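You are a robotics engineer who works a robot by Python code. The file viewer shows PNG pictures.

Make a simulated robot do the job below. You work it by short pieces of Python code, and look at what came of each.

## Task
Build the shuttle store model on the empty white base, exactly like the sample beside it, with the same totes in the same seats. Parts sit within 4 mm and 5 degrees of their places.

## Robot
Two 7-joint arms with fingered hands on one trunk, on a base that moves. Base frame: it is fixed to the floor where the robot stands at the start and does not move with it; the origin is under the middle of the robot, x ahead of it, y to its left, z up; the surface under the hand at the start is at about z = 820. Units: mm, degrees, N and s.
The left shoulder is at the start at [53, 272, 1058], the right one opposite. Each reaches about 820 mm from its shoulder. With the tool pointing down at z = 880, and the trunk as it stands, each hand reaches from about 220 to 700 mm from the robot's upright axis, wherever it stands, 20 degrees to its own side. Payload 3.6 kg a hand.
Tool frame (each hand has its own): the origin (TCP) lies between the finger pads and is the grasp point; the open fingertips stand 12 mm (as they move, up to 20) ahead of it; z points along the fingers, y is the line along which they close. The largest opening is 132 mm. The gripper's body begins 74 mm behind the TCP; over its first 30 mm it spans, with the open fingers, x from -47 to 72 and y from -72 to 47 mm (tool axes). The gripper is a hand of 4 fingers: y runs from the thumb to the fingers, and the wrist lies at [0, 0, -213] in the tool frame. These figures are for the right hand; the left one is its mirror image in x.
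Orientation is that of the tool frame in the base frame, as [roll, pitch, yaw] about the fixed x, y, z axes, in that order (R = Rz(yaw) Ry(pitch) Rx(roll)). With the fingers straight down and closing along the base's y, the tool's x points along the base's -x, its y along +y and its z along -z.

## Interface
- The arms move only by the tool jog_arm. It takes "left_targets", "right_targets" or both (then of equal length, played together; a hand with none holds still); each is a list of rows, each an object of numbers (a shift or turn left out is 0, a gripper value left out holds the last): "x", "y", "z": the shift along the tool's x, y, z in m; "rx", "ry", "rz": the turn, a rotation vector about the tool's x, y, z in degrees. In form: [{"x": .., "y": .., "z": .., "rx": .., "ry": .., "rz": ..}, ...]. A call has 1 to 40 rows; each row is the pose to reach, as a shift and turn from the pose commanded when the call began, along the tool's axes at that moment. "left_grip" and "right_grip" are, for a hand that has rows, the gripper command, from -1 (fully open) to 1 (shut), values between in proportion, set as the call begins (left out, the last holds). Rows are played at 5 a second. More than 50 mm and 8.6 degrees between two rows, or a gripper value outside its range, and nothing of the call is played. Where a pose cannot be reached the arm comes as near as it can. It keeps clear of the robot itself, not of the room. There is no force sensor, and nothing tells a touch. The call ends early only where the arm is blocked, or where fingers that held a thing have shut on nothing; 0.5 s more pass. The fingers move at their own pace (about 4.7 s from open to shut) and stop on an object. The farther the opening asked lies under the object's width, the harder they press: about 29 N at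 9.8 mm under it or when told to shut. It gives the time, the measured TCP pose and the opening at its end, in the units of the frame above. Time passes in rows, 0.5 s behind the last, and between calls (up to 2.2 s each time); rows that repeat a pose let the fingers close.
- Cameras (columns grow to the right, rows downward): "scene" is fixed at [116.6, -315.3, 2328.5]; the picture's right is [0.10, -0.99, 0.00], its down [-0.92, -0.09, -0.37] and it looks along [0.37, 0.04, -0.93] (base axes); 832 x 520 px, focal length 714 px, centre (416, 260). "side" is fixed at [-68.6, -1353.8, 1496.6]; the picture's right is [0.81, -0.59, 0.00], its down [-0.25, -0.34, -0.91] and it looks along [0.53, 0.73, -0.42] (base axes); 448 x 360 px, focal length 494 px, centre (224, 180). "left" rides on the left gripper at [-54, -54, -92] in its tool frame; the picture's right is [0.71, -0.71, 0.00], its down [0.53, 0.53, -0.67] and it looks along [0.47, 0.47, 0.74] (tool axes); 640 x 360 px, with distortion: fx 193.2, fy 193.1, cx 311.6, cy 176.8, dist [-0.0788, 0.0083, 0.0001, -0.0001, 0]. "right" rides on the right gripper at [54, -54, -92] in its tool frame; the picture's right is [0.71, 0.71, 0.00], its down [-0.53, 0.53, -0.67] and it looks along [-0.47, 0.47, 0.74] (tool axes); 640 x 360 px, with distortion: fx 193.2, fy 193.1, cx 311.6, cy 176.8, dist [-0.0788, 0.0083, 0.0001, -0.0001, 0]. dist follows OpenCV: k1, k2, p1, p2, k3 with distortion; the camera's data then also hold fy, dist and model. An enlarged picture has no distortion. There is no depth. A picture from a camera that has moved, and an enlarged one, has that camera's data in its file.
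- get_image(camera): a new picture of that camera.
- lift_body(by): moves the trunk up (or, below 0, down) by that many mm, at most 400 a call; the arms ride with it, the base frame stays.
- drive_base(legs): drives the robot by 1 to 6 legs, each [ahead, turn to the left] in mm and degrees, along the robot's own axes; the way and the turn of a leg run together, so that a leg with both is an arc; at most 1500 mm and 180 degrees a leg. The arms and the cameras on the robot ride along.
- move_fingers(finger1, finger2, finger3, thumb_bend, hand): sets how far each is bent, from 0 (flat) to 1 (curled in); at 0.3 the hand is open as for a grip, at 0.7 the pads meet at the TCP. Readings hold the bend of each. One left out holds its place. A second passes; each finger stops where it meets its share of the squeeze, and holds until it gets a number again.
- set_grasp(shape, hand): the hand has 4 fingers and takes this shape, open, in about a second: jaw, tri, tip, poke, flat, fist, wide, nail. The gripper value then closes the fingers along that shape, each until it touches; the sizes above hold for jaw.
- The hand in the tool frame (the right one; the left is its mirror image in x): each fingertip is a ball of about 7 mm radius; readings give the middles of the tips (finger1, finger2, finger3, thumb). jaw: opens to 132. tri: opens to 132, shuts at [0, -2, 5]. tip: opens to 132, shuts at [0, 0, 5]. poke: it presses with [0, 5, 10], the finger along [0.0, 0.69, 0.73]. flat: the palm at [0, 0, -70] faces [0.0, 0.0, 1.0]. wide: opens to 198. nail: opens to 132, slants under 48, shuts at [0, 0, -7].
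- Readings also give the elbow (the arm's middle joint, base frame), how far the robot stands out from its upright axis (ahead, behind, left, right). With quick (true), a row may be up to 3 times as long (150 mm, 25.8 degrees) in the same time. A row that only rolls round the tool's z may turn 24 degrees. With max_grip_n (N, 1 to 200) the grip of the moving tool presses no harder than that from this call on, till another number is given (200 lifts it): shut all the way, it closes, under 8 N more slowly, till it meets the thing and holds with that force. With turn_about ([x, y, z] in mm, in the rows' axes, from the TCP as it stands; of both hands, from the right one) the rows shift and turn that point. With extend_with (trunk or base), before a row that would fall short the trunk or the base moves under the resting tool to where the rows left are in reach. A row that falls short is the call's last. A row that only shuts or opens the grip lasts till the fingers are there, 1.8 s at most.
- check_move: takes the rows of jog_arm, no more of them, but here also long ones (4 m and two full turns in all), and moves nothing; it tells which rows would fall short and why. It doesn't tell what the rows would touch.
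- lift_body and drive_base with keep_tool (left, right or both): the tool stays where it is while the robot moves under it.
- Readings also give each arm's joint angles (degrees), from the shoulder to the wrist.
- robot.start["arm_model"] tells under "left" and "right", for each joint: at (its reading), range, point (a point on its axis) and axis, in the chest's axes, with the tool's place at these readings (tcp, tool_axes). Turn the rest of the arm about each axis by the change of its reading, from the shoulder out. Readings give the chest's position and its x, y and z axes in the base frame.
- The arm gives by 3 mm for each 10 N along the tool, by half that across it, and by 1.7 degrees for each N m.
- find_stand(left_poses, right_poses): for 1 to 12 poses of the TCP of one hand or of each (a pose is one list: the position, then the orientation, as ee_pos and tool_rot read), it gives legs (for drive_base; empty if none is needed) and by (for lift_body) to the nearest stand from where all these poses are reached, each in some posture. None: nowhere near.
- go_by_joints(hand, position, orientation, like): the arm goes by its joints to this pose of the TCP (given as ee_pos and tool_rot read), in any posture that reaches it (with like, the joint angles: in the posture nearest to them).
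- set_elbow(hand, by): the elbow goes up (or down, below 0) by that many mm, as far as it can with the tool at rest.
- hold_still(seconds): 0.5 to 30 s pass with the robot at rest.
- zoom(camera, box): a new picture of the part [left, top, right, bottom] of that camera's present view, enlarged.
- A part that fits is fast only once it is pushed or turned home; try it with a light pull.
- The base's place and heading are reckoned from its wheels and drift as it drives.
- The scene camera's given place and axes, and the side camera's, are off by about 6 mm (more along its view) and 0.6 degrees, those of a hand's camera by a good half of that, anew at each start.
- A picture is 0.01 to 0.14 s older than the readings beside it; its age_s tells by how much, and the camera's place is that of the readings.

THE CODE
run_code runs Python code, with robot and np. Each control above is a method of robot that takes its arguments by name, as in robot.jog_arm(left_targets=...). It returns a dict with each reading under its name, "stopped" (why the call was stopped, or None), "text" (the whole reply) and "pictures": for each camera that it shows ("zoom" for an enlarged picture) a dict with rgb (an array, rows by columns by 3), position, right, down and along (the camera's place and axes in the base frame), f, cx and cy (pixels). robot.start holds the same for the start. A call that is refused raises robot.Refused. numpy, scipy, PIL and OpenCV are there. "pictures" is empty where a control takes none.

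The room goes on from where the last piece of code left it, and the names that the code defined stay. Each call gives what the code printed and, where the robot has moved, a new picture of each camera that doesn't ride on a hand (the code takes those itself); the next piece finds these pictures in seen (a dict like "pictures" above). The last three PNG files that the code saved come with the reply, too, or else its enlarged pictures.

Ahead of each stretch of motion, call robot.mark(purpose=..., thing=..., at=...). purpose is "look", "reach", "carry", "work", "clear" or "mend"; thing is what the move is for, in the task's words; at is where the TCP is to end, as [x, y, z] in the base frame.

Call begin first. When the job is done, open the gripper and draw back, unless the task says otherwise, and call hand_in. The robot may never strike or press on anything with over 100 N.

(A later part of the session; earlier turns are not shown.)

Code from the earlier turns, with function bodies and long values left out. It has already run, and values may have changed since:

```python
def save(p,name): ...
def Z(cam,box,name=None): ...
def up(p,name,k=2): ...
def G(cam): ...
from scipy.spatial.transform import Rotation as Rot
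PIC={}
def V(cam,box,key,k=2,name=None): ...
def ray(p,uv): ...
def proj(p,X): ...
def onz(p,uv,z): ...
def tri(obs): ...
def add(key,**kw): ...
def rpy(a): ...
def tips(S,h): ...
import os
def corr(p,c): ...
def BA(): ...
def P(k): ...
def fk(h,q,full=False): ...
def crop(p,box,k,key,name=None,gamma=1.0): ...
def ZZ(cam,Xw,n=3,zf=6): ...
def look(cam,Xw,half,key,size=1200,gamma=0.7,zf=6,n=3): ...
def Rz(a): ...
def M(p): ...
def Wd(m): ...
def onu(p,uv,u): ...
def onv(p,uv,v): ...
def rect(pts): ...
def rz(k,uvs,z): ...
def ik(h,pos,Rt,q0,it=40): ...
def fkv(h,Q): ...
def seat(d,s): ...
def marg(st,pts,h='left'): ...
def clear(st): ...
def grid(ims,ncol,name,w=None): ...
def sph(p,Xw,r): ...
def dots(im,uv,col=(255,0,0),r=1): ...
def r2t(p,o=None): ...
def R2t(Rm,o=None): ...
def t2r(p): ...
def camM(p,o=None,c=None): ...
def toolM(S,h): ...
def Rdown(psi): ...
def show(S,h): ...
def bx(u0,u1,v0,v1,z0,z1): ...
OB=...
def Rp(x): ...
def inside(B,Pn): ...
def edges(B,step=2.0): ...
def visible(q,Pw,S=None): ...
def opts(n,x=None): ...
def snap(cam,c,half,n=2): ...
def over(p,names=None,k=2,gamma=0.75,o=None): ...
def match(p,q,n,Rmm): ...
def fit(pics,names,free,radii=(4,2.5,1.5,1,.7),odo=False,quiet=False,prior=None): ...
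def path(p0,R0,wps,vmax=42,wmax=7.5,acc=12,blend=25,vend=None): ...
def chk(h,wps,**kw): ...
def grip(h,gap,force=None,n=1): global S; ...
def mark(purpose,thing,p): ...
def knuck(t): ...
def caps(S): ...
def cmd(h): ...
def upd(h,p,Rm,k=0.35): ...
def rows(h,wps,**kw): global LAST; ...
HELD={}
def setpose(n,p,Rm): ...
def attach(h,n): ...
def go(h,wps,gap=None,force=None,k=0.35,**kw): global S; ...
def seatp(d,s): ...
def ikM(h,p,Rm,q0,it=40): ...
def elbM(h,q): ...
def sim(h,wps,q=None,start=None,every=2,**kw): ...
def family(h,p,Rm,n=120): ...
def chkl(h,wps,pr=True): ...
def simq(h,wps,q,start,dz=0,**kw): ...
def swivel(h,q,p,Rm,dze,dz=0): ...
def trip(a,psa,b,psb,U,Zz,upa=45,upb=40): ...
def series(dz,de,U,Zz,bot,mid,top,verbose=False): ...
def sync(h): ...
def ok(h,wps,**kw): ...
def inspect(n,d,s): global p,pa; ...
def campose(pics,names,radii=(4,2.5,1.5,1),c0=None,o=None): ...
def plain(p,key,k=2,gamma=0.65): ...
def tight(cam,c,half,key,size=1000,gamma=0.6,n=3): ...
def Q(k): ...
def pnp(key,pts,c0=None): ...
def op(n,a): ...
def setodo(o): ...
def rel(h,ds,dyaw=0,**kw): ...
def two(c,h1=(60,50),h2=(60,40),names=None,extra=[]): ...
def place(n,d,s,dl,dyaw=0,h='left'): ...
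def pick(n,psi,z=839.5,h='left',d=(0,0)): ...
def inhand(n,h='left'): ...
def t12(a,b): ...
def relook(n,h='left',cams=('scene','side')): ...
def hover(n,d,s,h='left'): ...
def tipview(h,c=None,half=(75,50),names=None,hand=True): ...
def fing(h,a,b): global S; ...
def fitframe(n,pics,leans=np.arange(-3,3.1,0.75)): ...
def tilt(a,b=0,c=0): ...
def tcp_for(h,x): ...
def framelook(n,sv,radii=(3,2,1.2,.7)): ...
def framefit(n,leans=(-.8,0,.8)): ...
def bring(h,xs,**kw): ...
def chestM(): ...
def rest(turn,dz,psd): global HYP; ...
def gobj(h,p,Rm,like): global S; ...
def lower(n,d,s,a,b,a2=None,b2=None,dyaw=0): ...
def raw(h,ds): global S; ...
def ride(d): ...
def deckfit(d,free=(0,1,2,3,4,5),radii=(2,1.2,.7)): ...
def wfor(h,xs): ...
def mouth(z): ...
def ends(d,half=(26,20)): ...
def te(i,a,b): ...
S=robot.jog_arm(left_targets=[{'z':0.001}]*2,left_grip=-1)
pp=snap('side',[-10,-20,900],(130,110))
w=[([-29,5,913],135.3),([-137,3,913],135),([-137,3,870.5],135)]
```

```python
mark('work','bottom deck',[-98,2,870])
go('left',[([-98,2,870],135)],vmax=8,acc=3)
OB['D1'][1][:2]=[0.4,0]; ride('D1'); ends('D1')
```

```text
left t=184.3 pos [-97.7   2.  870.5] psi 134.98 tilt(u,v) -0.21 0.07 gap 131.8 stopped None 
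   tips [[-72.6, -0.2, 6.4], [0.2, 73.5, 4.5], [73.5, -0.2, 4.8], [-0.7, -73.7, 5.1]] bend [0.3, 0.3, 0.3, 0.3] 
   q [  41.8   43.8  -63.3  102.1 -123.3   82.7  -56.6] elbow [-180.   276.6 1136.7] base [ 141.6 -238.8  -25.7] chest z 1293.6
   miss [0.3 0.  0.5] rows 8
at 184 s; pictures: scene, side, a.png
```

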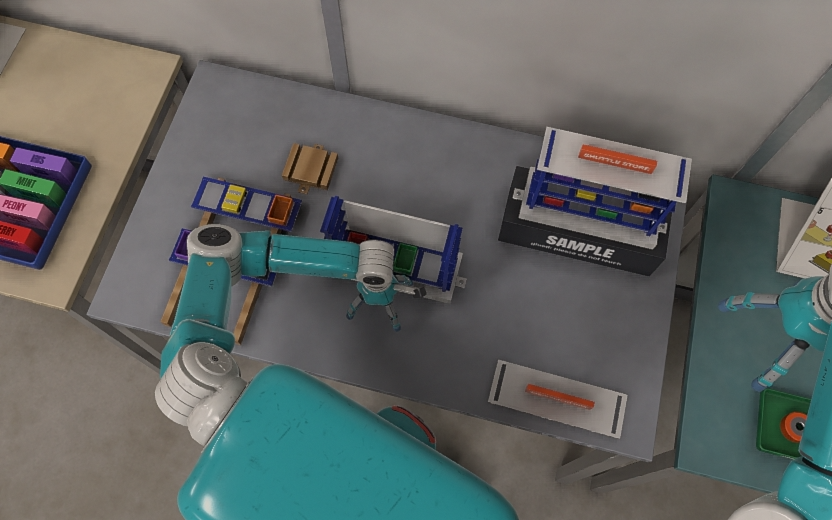

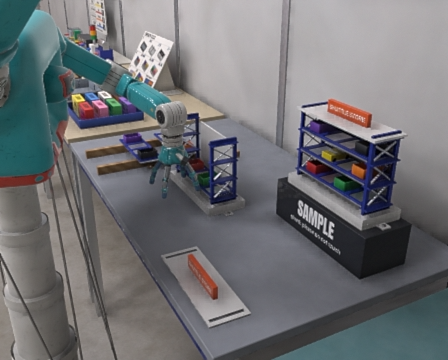

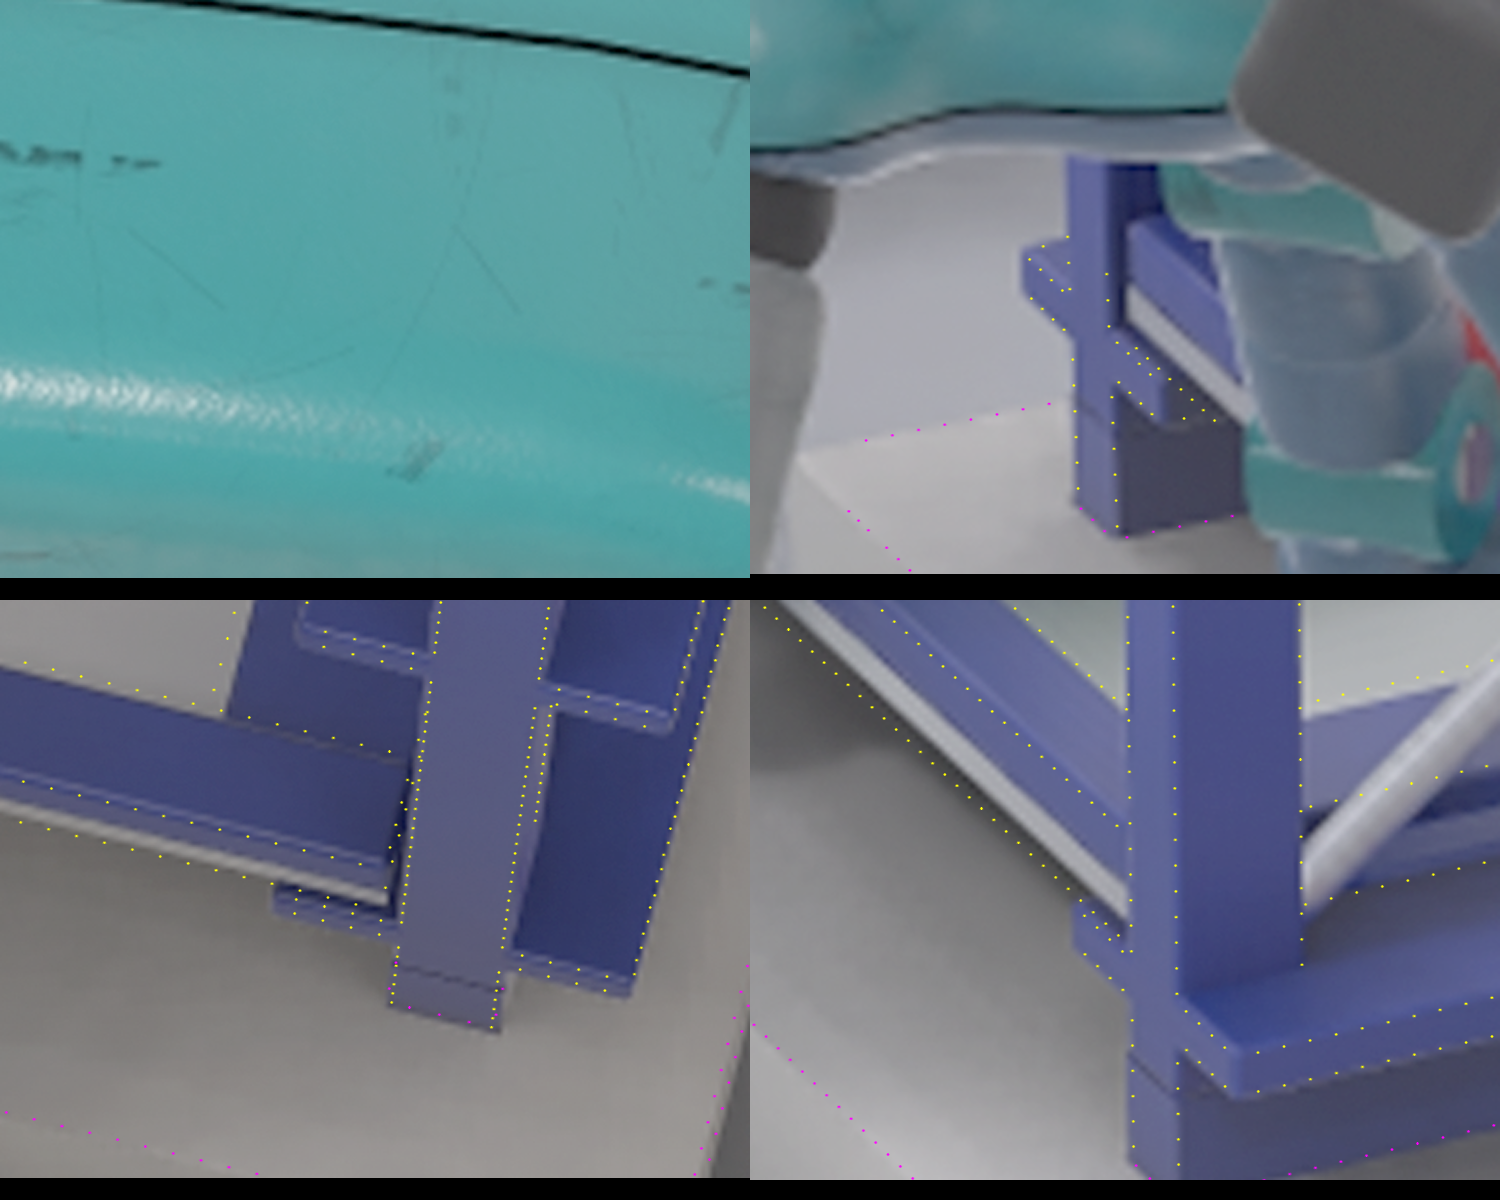

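```python
OB['D1'][1][:2]=[0.6,-0.4]; ride('D1')
x=OB['D3'][1]; print(x)
w=[([-140,15,900],135),([-135,280,905],135),([x[0],x[1]+6,905],135),([x[0],x[1]+6,878],135)]
ok('left',w,blend=[25,50,15]); sim('left',w,every=4,blend=[25,50,15])
mark('reach','middle deck',[x[0],x[1]+6,858.3])
go('left',w,blend=[25,50,15])
tipview('left',half=(95,65),hand=False)
```

```text
[ 49.  358.2 849.3   0.    0.    0. ]
1 [-103.    4.  874.] True [  42.   44.  -63.  103. -123.   83.  -56.] [-180.  278. 1136.]
5 [-139.   94.  901.] True [  34.   62.  -60.  121. -121.   81.  -56.] [-216.  366. 1176.]
9 [-132.  254.  904.] True [  21.   87.  -56.  119. -111.   60.  -77.] [-284.  446. 1271.]
13 [-10. 337. 905.] True [  30.   80.  -54.   84.  -94.   63. -109.] [-252.  425. 1249.]
17 [ 49. 364. 878.] True [  36.   68.  -55.   58.  -93.   66. -125.] [-214.  382. 1209.]
left t=188.0 pos [ 46.9 364.9 877.4] psi 134.88 tilt(u,v) -0.21 0.07 gap 131.8 stopped None 
   tips [[-72.6, -0.2, 6.4], [0.2, 73.5, 4.5], [73.5, -0.2, 4.8], [-0.7, -73.7, 5.1]] bend [0.3, 0.3, 0.3, 0.3] 
   q [  35.9   68.7  -55.    59.   -92.8   65.8 -124.6] elbow [-216.1  385.4 1210.7] base [ 141.6 -238.8  -25.7] chest z 1293.6
   miss [-2.1  0.7 -0.6] rows 17
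at 188 s; pictures: scene, side, a.png
```

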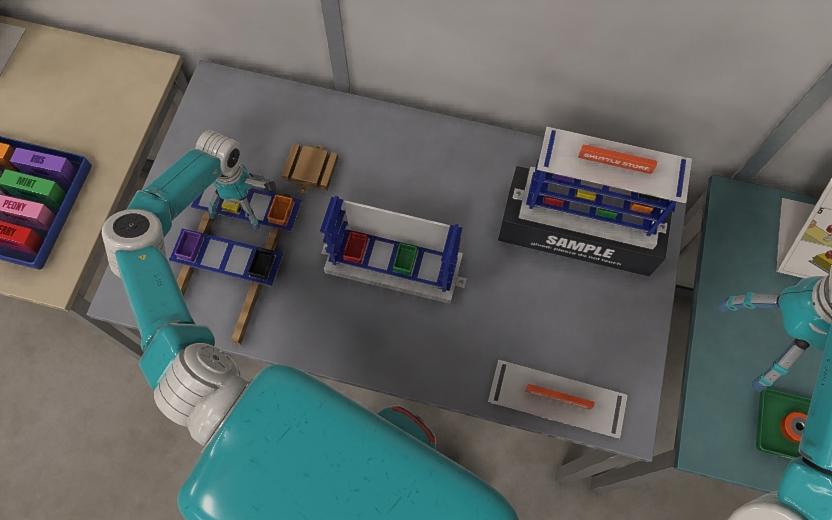

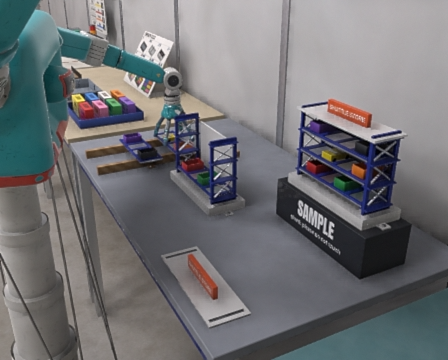

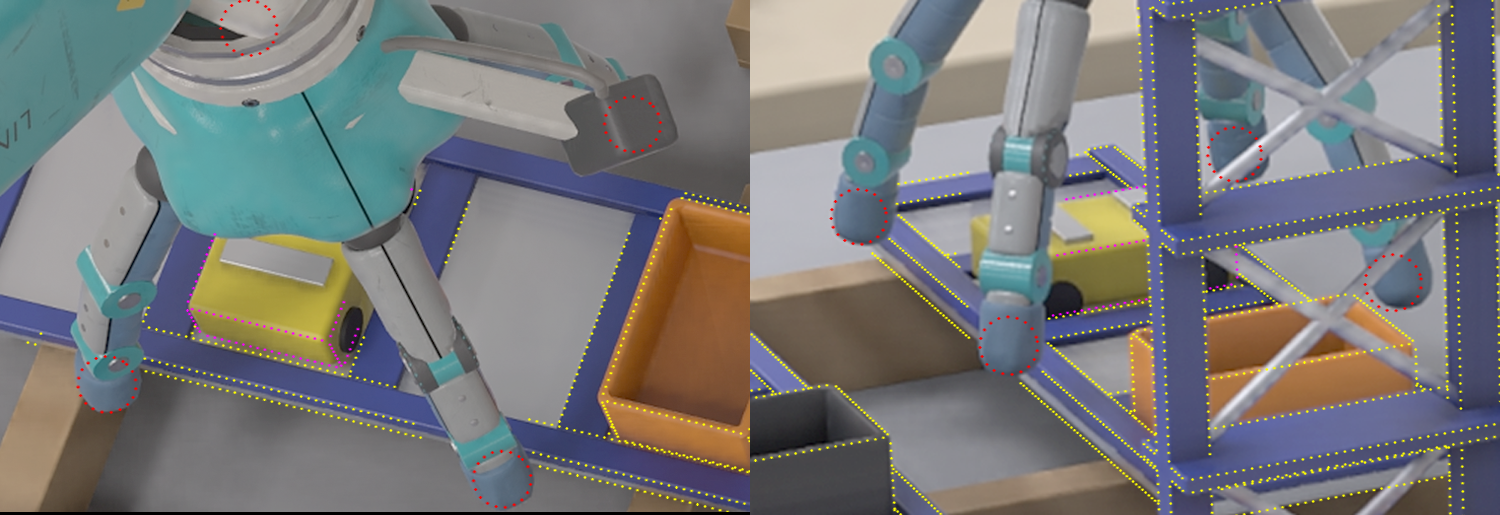

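```python
go('left',[([x[0],x[1]+5,858.4],135)],vmax=20,acc=6,k=.5)
p,_=toolM(S,'left')
assert abs(p[0]-x[0])<2.5 and abs(p[2]-858.2)<1.3
fing('left',.39,.39)
tipview('left',half=(95,65),hand=True)
```

```text
left t=189.1 pos [ 49.1 362.7 860. ] psi 135.18 tilt(u,v) 0.21 0.07 gap 131.8 stopped None 
   tips [[-72.6, -0.2, 6.4], [0.2, 73.5, 4.5], [73.5, -0.2, 4.8], [-0.7, -73.7, 5.1]] bend [0.3, 0.3, 0.3, 0.3] 
   q [  36.    65.9  -55.7   55.4  -93.6   64.5 -125.3] elbow [-213.1  375.9 1201.1] base [ 141.6 -238.8  -25.7] chest z 1293.6
   miss [ 0.  -0.5  1.6] rows 4
Traceback (most recent call last):
  File "code117", line 3, in <module>
    assert abs(p[0]-x[0])<2.5 and abs(p[2]-858.2)<1.3
           ^^^^^^^^^^^^^^^^^^^^^^^^^^^^^^^^^^^^^^^^^^
AssertionError
at 189 s; pictures: scene, side
```

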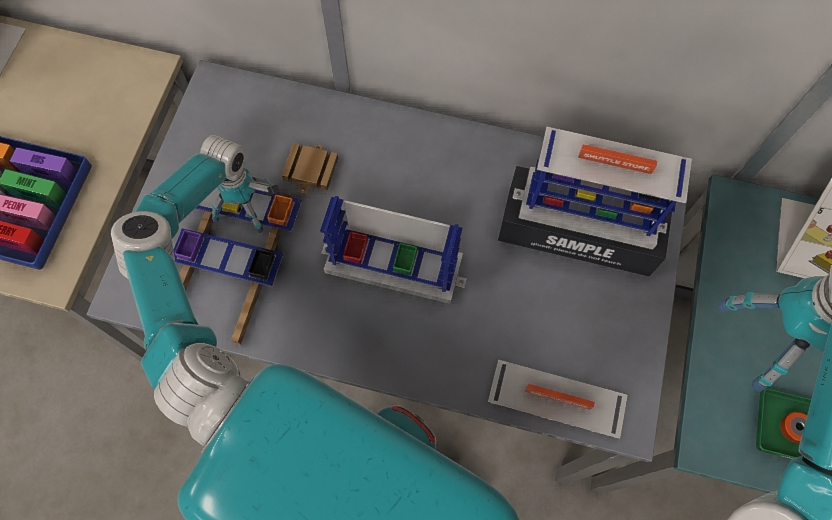

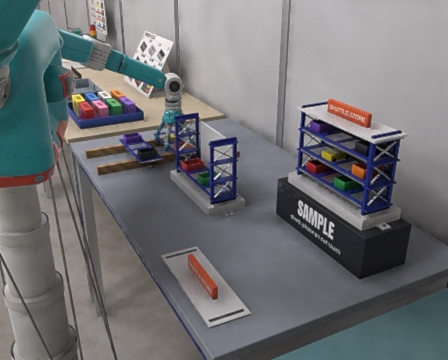

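```python
raw('left',[(0,0,-2.2)])
p,_=toolM(S,'left')
if p[2]<859.3: fing('left',.39,.39)
tipview('left',half=(95,65),hand=True)
```

```text
left t=189.8 pos [ 49.  364.1 856.2] psi 135.18 tilt(u,v) 0.21 0.07 gap 131.8 stopped None 
   tips [[-72.6, -0.2, 6.4], [0.2, 73.5, 4.5], [73.5, -0.2, 4.8], [-0.7, -73.7, 5.1]] bend [0.3, 0.3, 0.3, 0.3] 
   q [  36.    65.5  -55.7   54.8  -93.6   64.3 -125.6] elbow [-212.3  373.4 1198.5] base [ 141.6 -238.8  -25.7] chest z 1293.6
left t=191.0 pos [ 49.  364.6 856.1] psi 135.18 tilt(u,v) 0.21 0.07 gap 78.2 stopped None 
   tips [[-64.5, 0.8, 4.4], [0.1, 62.8, 5.8], [64.7, 0.1, 5.3], [-0.4, -67.5, 5.6]] bend [0.34, 0.36, 0.35, 0.33] 
   q [  36.    65.5  -55.7   54.8  -93.6   64.2 -125.7] elbow [-212.3  373.4 1198.5] base [ 141.6 -238.8  -25.7] chest z 1293.6
at 191 s; pictures: scene, side, a.png
```

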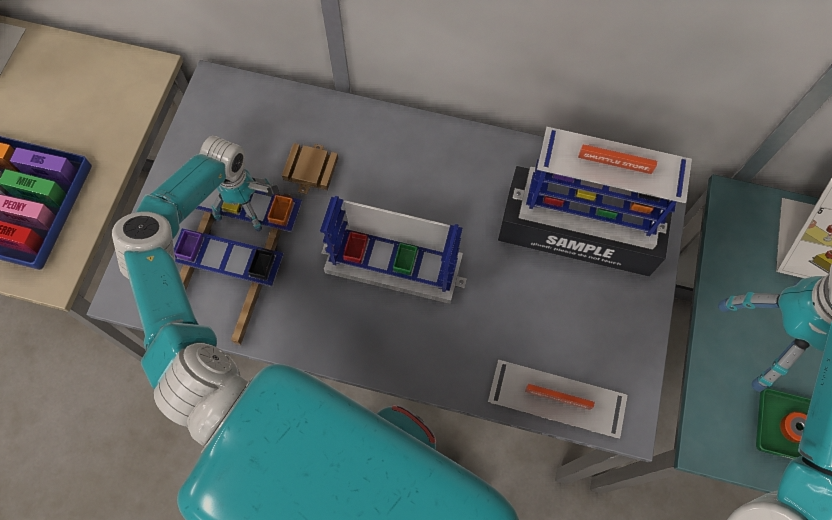

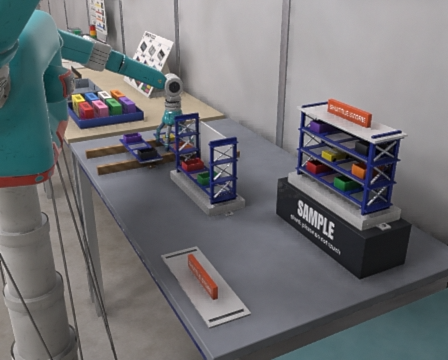

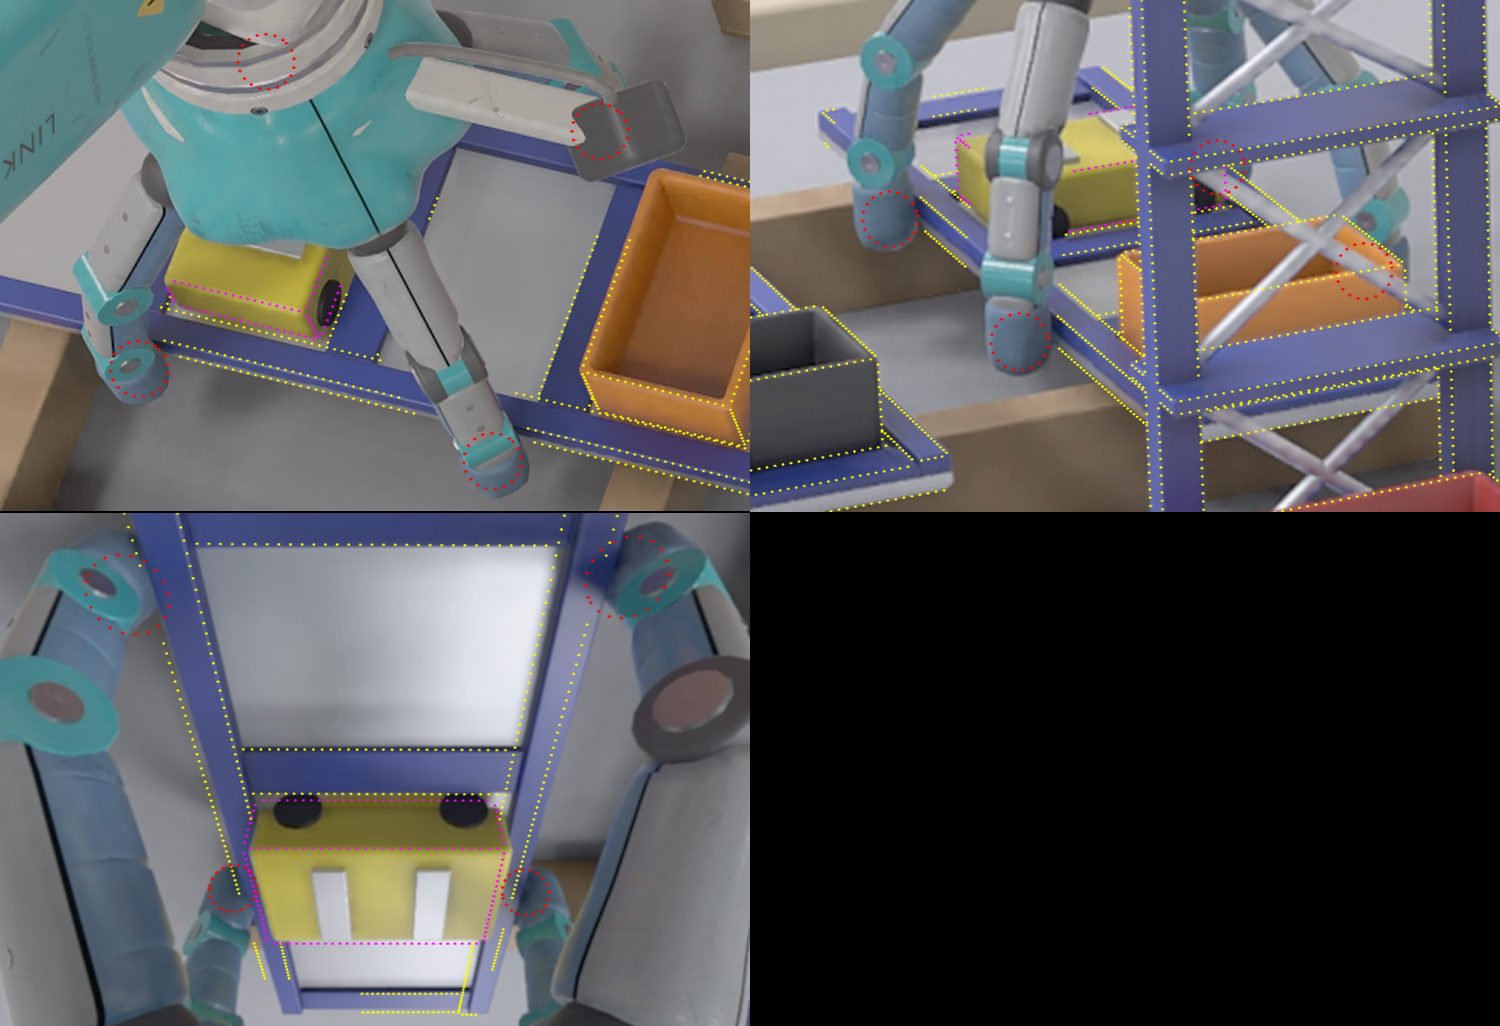

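```python
attach('left','D3')
mark('carry','middle deck',[-28,6,923])
rel('left',[(0,0,45)],vmax=14,acc=3)
ride('D3'); print(OB['D3'][1]); ends('D3')
```

```text
in hand [-4.6 -4.5  6.8]
left t=193.1 pos [ 48.4 362.1 901.3] psi 135.18 tilt(u,v) 0.21 0.07 gap 72.6 stopped None 
   tips [[-61.6, 0.0, 5.4], [-0.1, 60.0, 4.4], [64.0, -0.4, 3.9], [0.2, -61.8, 6.2]] bend [0.37, 0.37, 0.35, 0.37] 
   q [  36.9   71.4  -54.8   62.7  -92.6   67.8 -122.2] elbow [-218.4  394.5 1222.2] base [ 141.6 -238.8  -25.7] chest z 1293.6
   miss [-0.7 -0.9 -0.7] rows 8
[ 48.4 355.7 894.5   0.    0.    0. ]
at 193 s; pictures: scene, side, a.png
```

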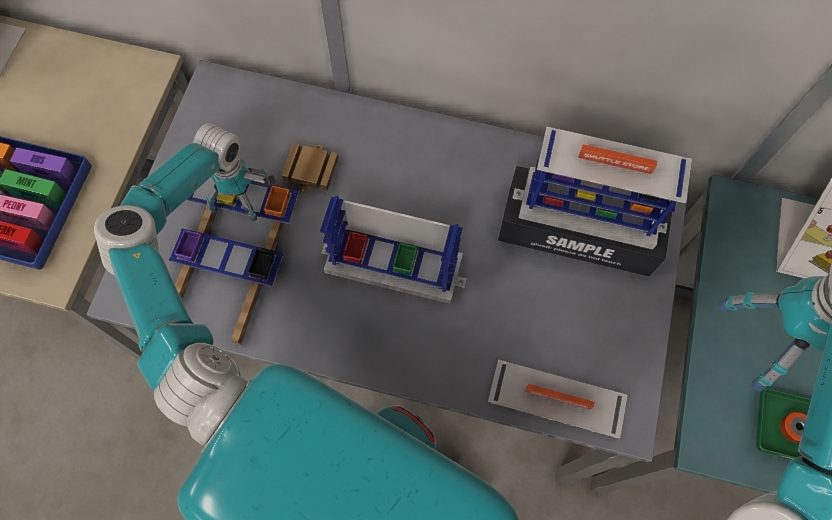

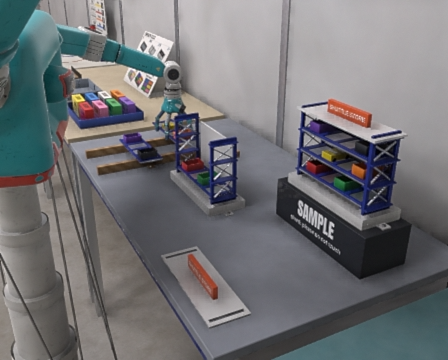

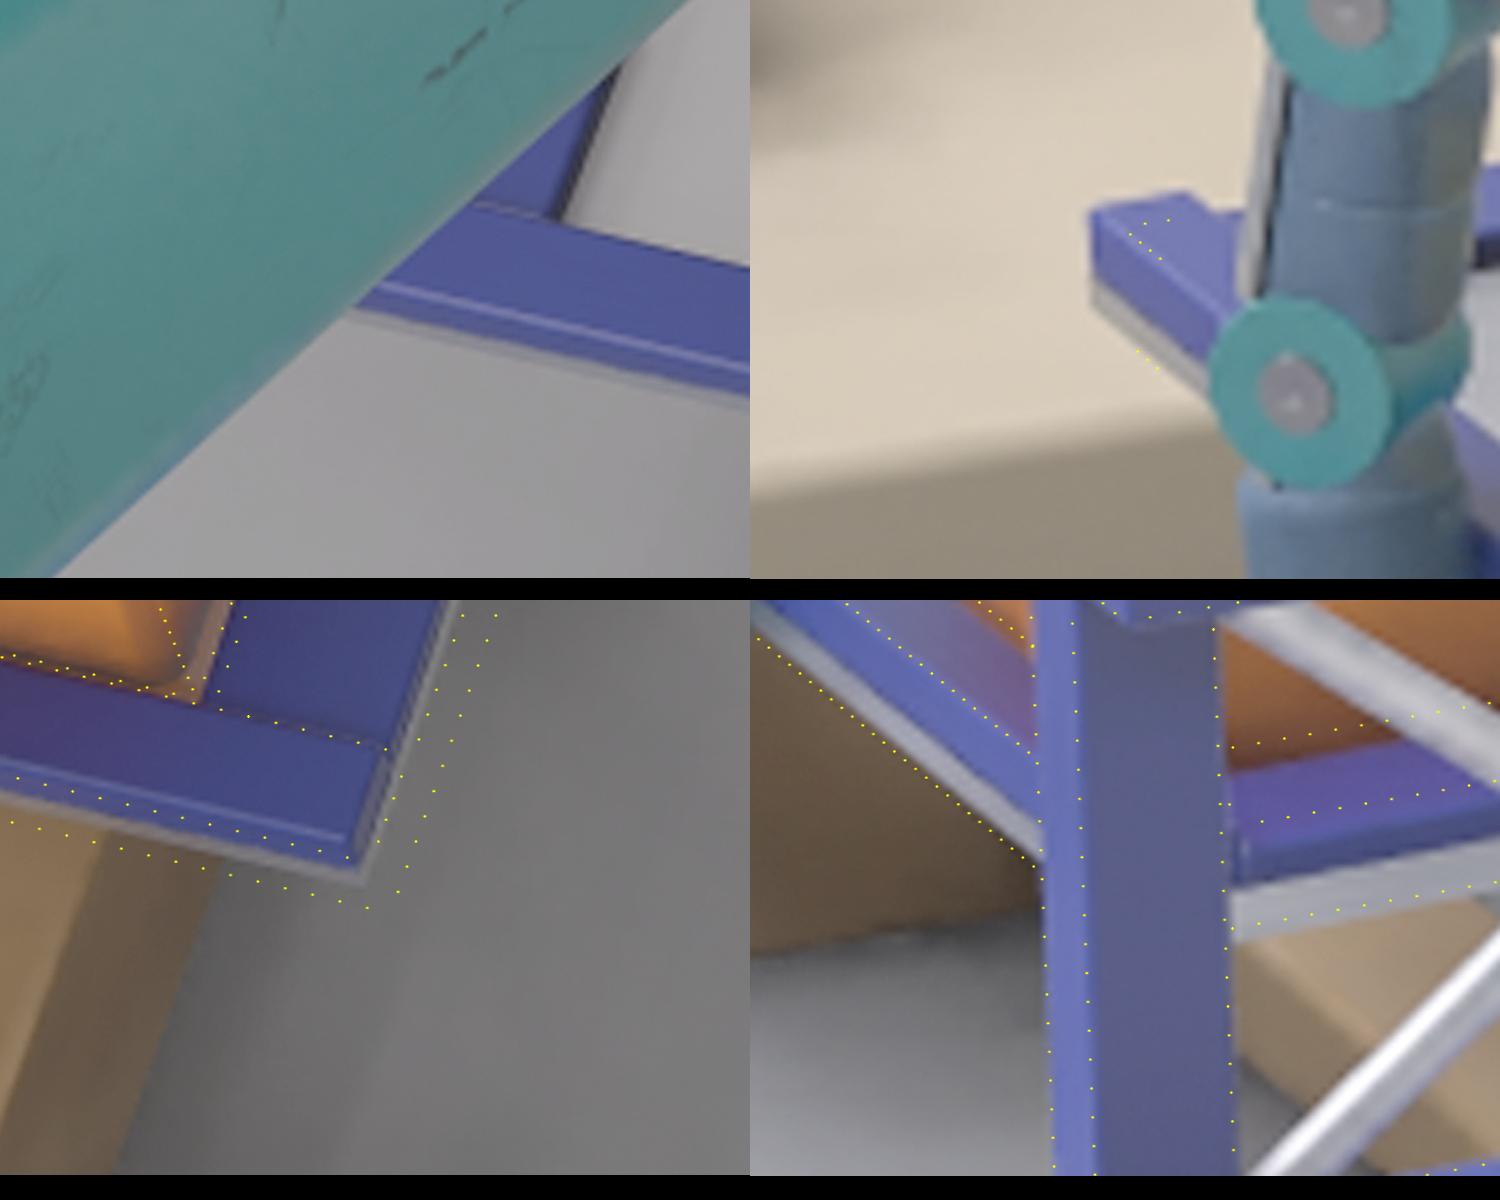

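```python
OB['D3'][1]+=[0,2,-.5,.6,0,.6]; attach('left','D3')
w=wfor('left',[[-140,305,912,0,0,0],[-135,8,921,0,0,0],[-86,-0.6,921,0,0,0]])
ok('left',w,vmax=36,acc=8,blend=[50,40])
go('left',w,vmax=36,acc=8,blend=[50,40]); ride('D3'); print(OB['D3'][1])
ends('D3'); os.replace('a.png','b.png'); mouth(920)
```

```text
in hand [-3.2 -3.1  7.3]
left t=197.5 pos [-85.6   3.5 925.7] psi 134.68 tilt(u,v) -0.57 0.00 gap 72.6 stopped None 
   tips [[-61.6, 0.0, 5.4], [-0.1, 60.0, 4.4], [64.0, -0.4, 3.9], [0.2, -61.8, 6.2]] bend [0.37, 0.37, 0.35, 0.37] 
   q [  45.8   47.6  -59.4  106.9 -117.    87.6  -56.2] elbow [-168.4  286.2 1165.6] base [ 141.6 -238.8  -25.7] chest z 1293.6
   miss [ 0.4 -0.4 -2.6] rows 20
[-85.6  -1.  918.5  -0.2  -0.1   0.1]
at 198 s; pictures: scene, side, b.png, a.png
```

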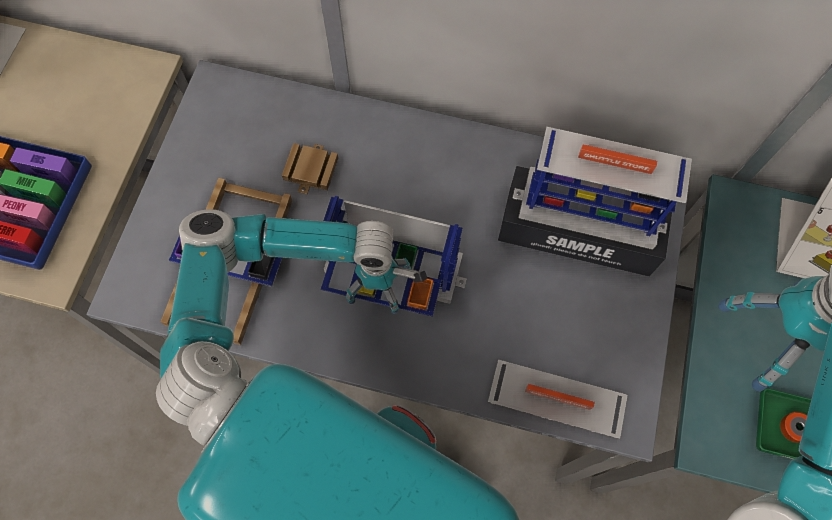

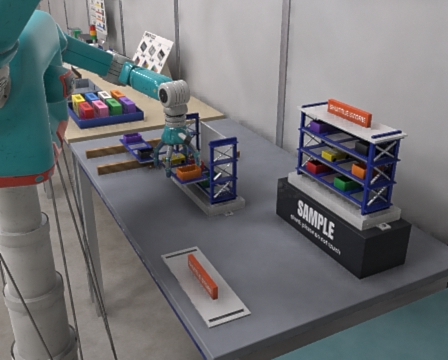

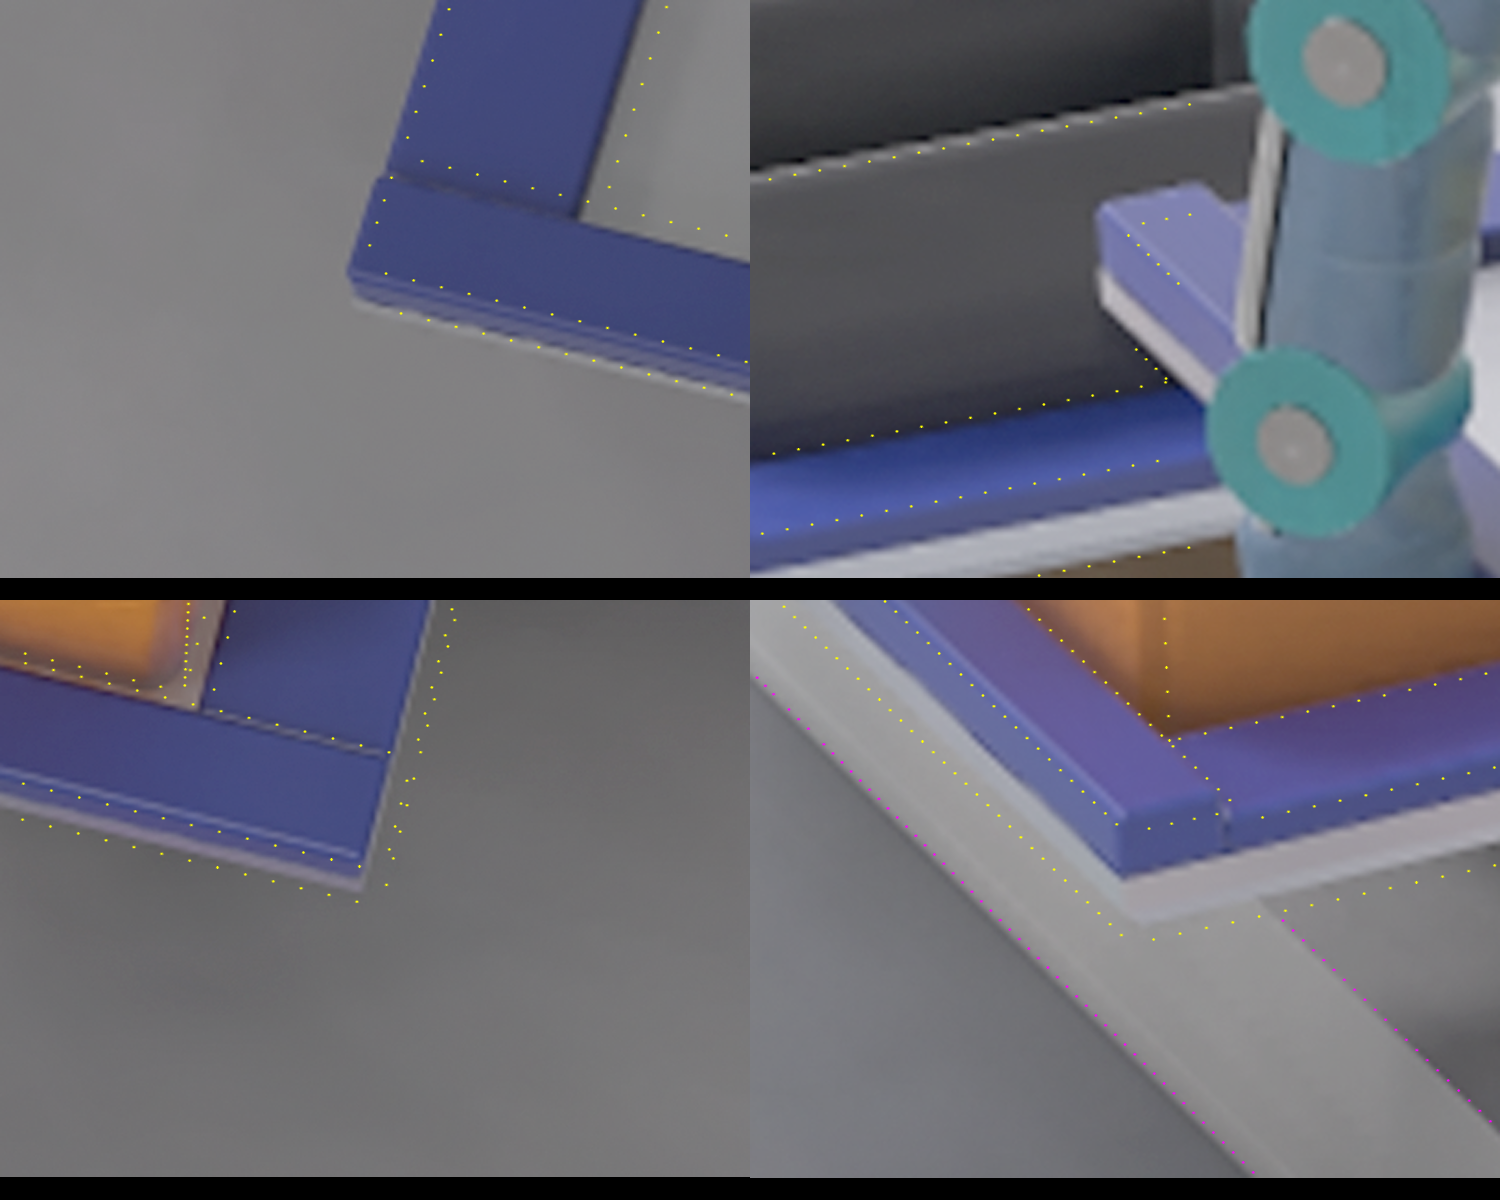

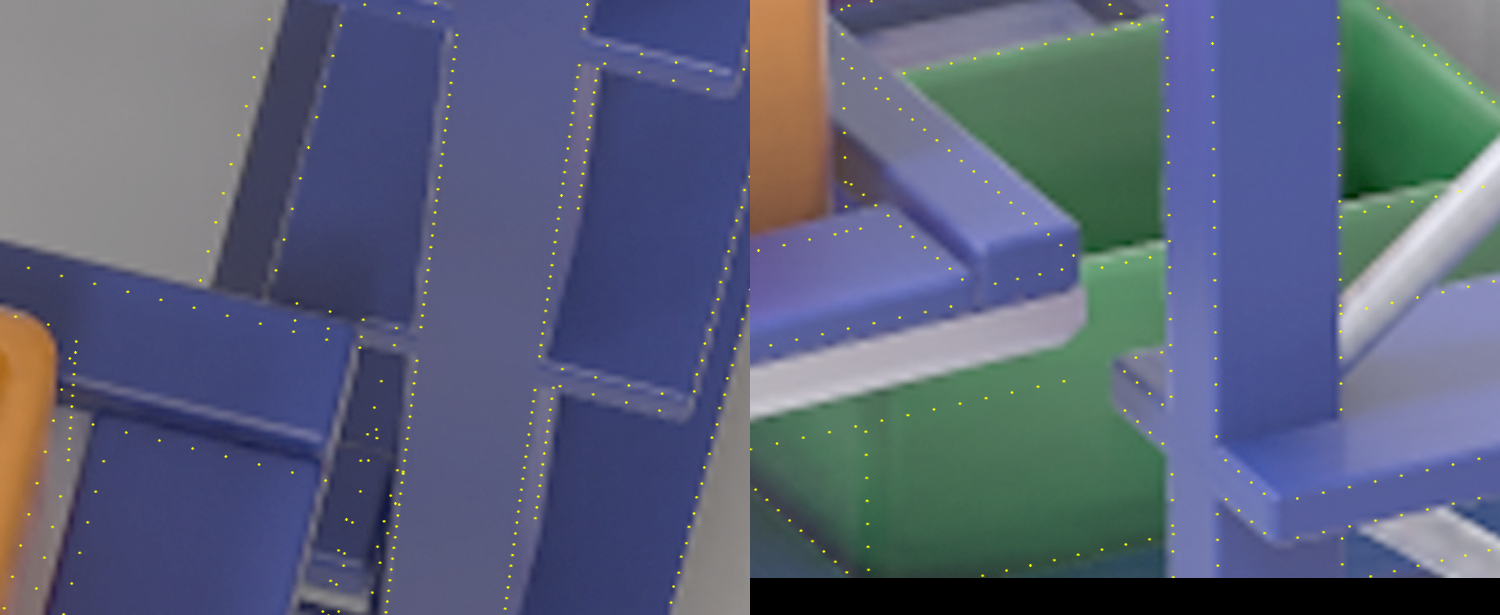

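```python
def deckpose(FL,FR,BR):
    L=np.array([[-39.6,119.15,9],[-39.6,-119.15,9],[39.6,-119.15,9]]);P=np.array([FL,FR,BR])
    r=Rot.align_vectors(P-P.mean(0),L-L.mean(0))[0].as_matrix(); t=P.mean(0)-r@L.mean(0); print('res',np.round(P-(L@r.T+t),1).tolist()); return t,r
setpose('D3',*deckpose(te(0,(345,271),(1095,205)),te(1,(362,857),(1123,817)),t12((358,322),(1078,226)))); print(OB['D3'][1], op('D3',[39.6,119.15,0]),op('D3',[39.6,-119.15,0]))
```

```text
(array([-126.6,  119.3,  928.2]), [0.2, 0.2])
(array([-124.3, -119. ,  927.7]), [0.0, 0.0])
(array([ -45.2, -118.4,  929.4]), [0.1, 0.1])
res [[-0.0, 0.0, -0.0], [0.0, 0.0, 0.0], [0.0, -0.1, 0.0]]
[-85.7   0.5 919.8   0.1  -1.2   0.5] [-47.2 120.  920.9] [ -45.  -118.3  920.4]
at 198 s; pictures: none, as the robot has not moved
```

```python
bring('left',[[-82.5,-0.7,920.3,0,-0.6,0.25],[-74,-0.7,920,0,-0.5,0.2]],acc=2,vmax=4,blend=2)
ride('D3'); print(OB['D3'][1]); mouth(920)
```

```text
in hand [-2.  -2.1  5.9]
left t=198.8 pos [-72.6   2.8 928. ] psi 134.28 tilt(u,v) -0.56 0.57 gap 72.6 stopped None 
   tips [[-61.6, 0.0, 5.4], [-0.1, 60.0, 4.4], [64.0, -0.4, 3.9], [0.2, -61.8, 6.2]] bend [0.37, 0.37, 0.35, 0.37] 
   q [  46.9   47.1  -59.1  103.9 -115.6   87.2  -58.9] elbow [-162.6  277.9 1163.1] base [ 141.6 -238.8  -25.7] chest z 1293.6
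   miss [1.6 0.3 0.4] rows 5
[-72.7  -0.2 922.1   0.1  -0.6   0.1]
at 199 s; pictures: scene, side, a.png
```

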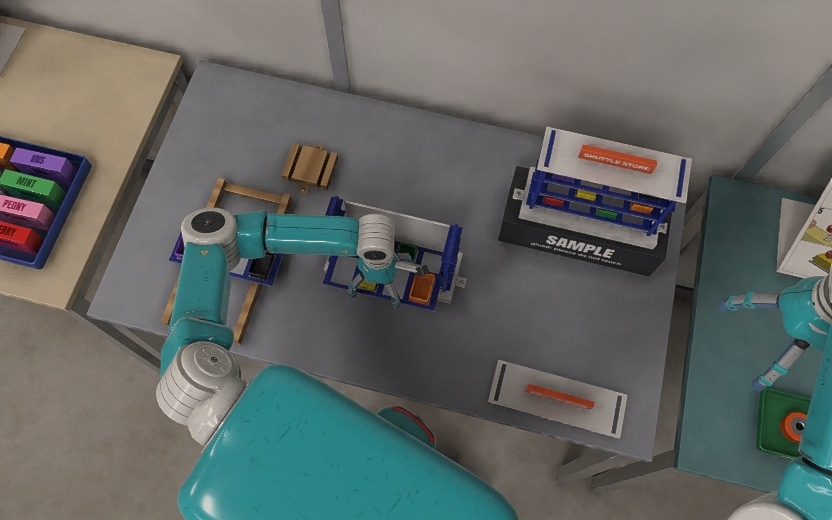

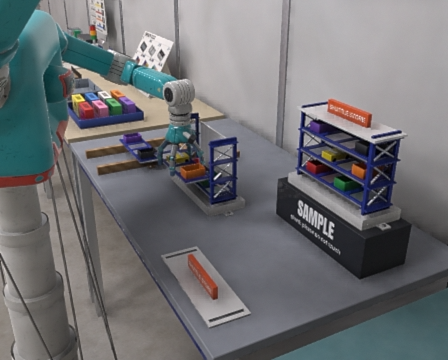

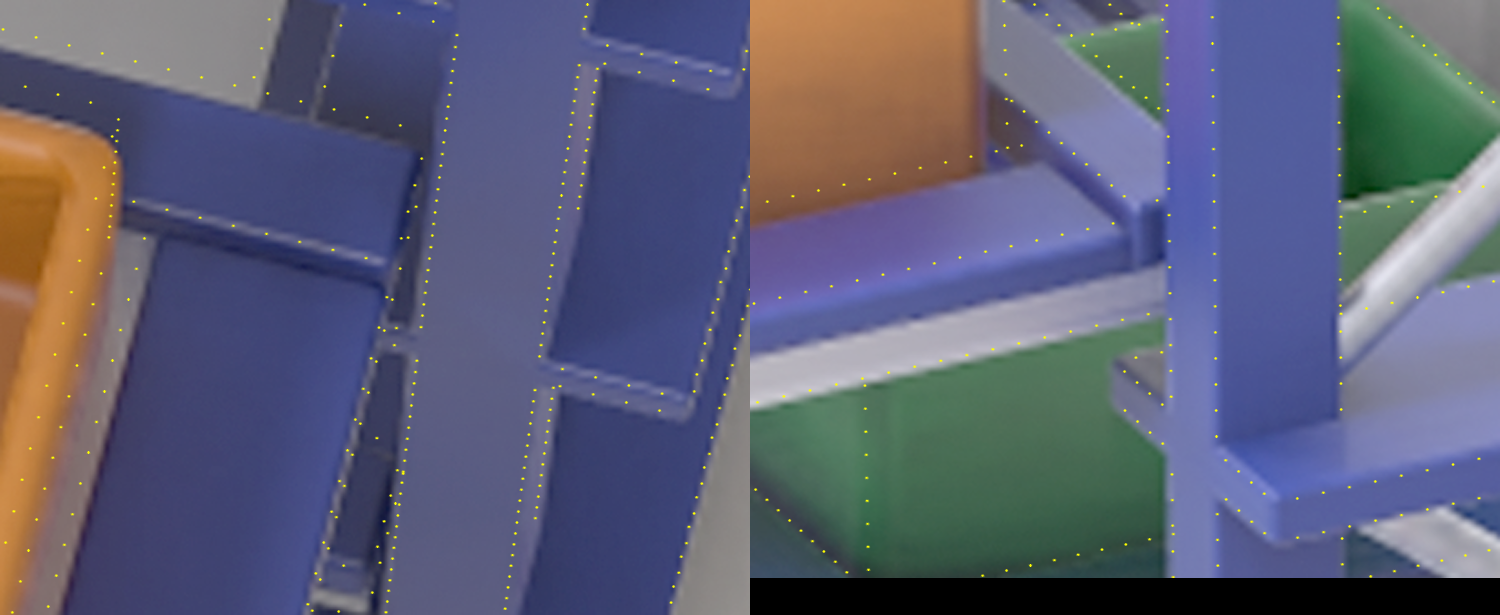

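```python
bring('left',[[-30,-1.0,918.5,0,-0.2,0.],[-27,-1.0,915.0,0,-0.1,0.]],acc=3,vmax=10,blend=4)
ride('D3'); print(OB['D3'][1]); ends('D3')
```

```text
in hand [-2.  -2.1  5.9]
left t=200.8 pos [-28.8   1.6 921.8] psi 134.28 tilt(u,v) -0.69 1.14 gap 72.5 stopped None 
   tips [[-61.6, 0.0, 5.4], [0.5, 59.3, 4.7], [64.0, -0.4, 3.9], [0.2, -61.8, 6.2]] bend [0.37, 0.38, 0.35, 0.37] 
   q [  49.8   44.6  -58.9   92.  -113.3   85.2  -67.2] elbow [-154.5  264.2 1170.3] base [ 141.6 -238.8  -25.7] chest z 1293.6
   miss [-0.4 -0.1  1.4] rows 9
[-29.   -1.4 915.9  -0.   -0.    0.1]
at 201 s; pictures: scene, side, a.png
```

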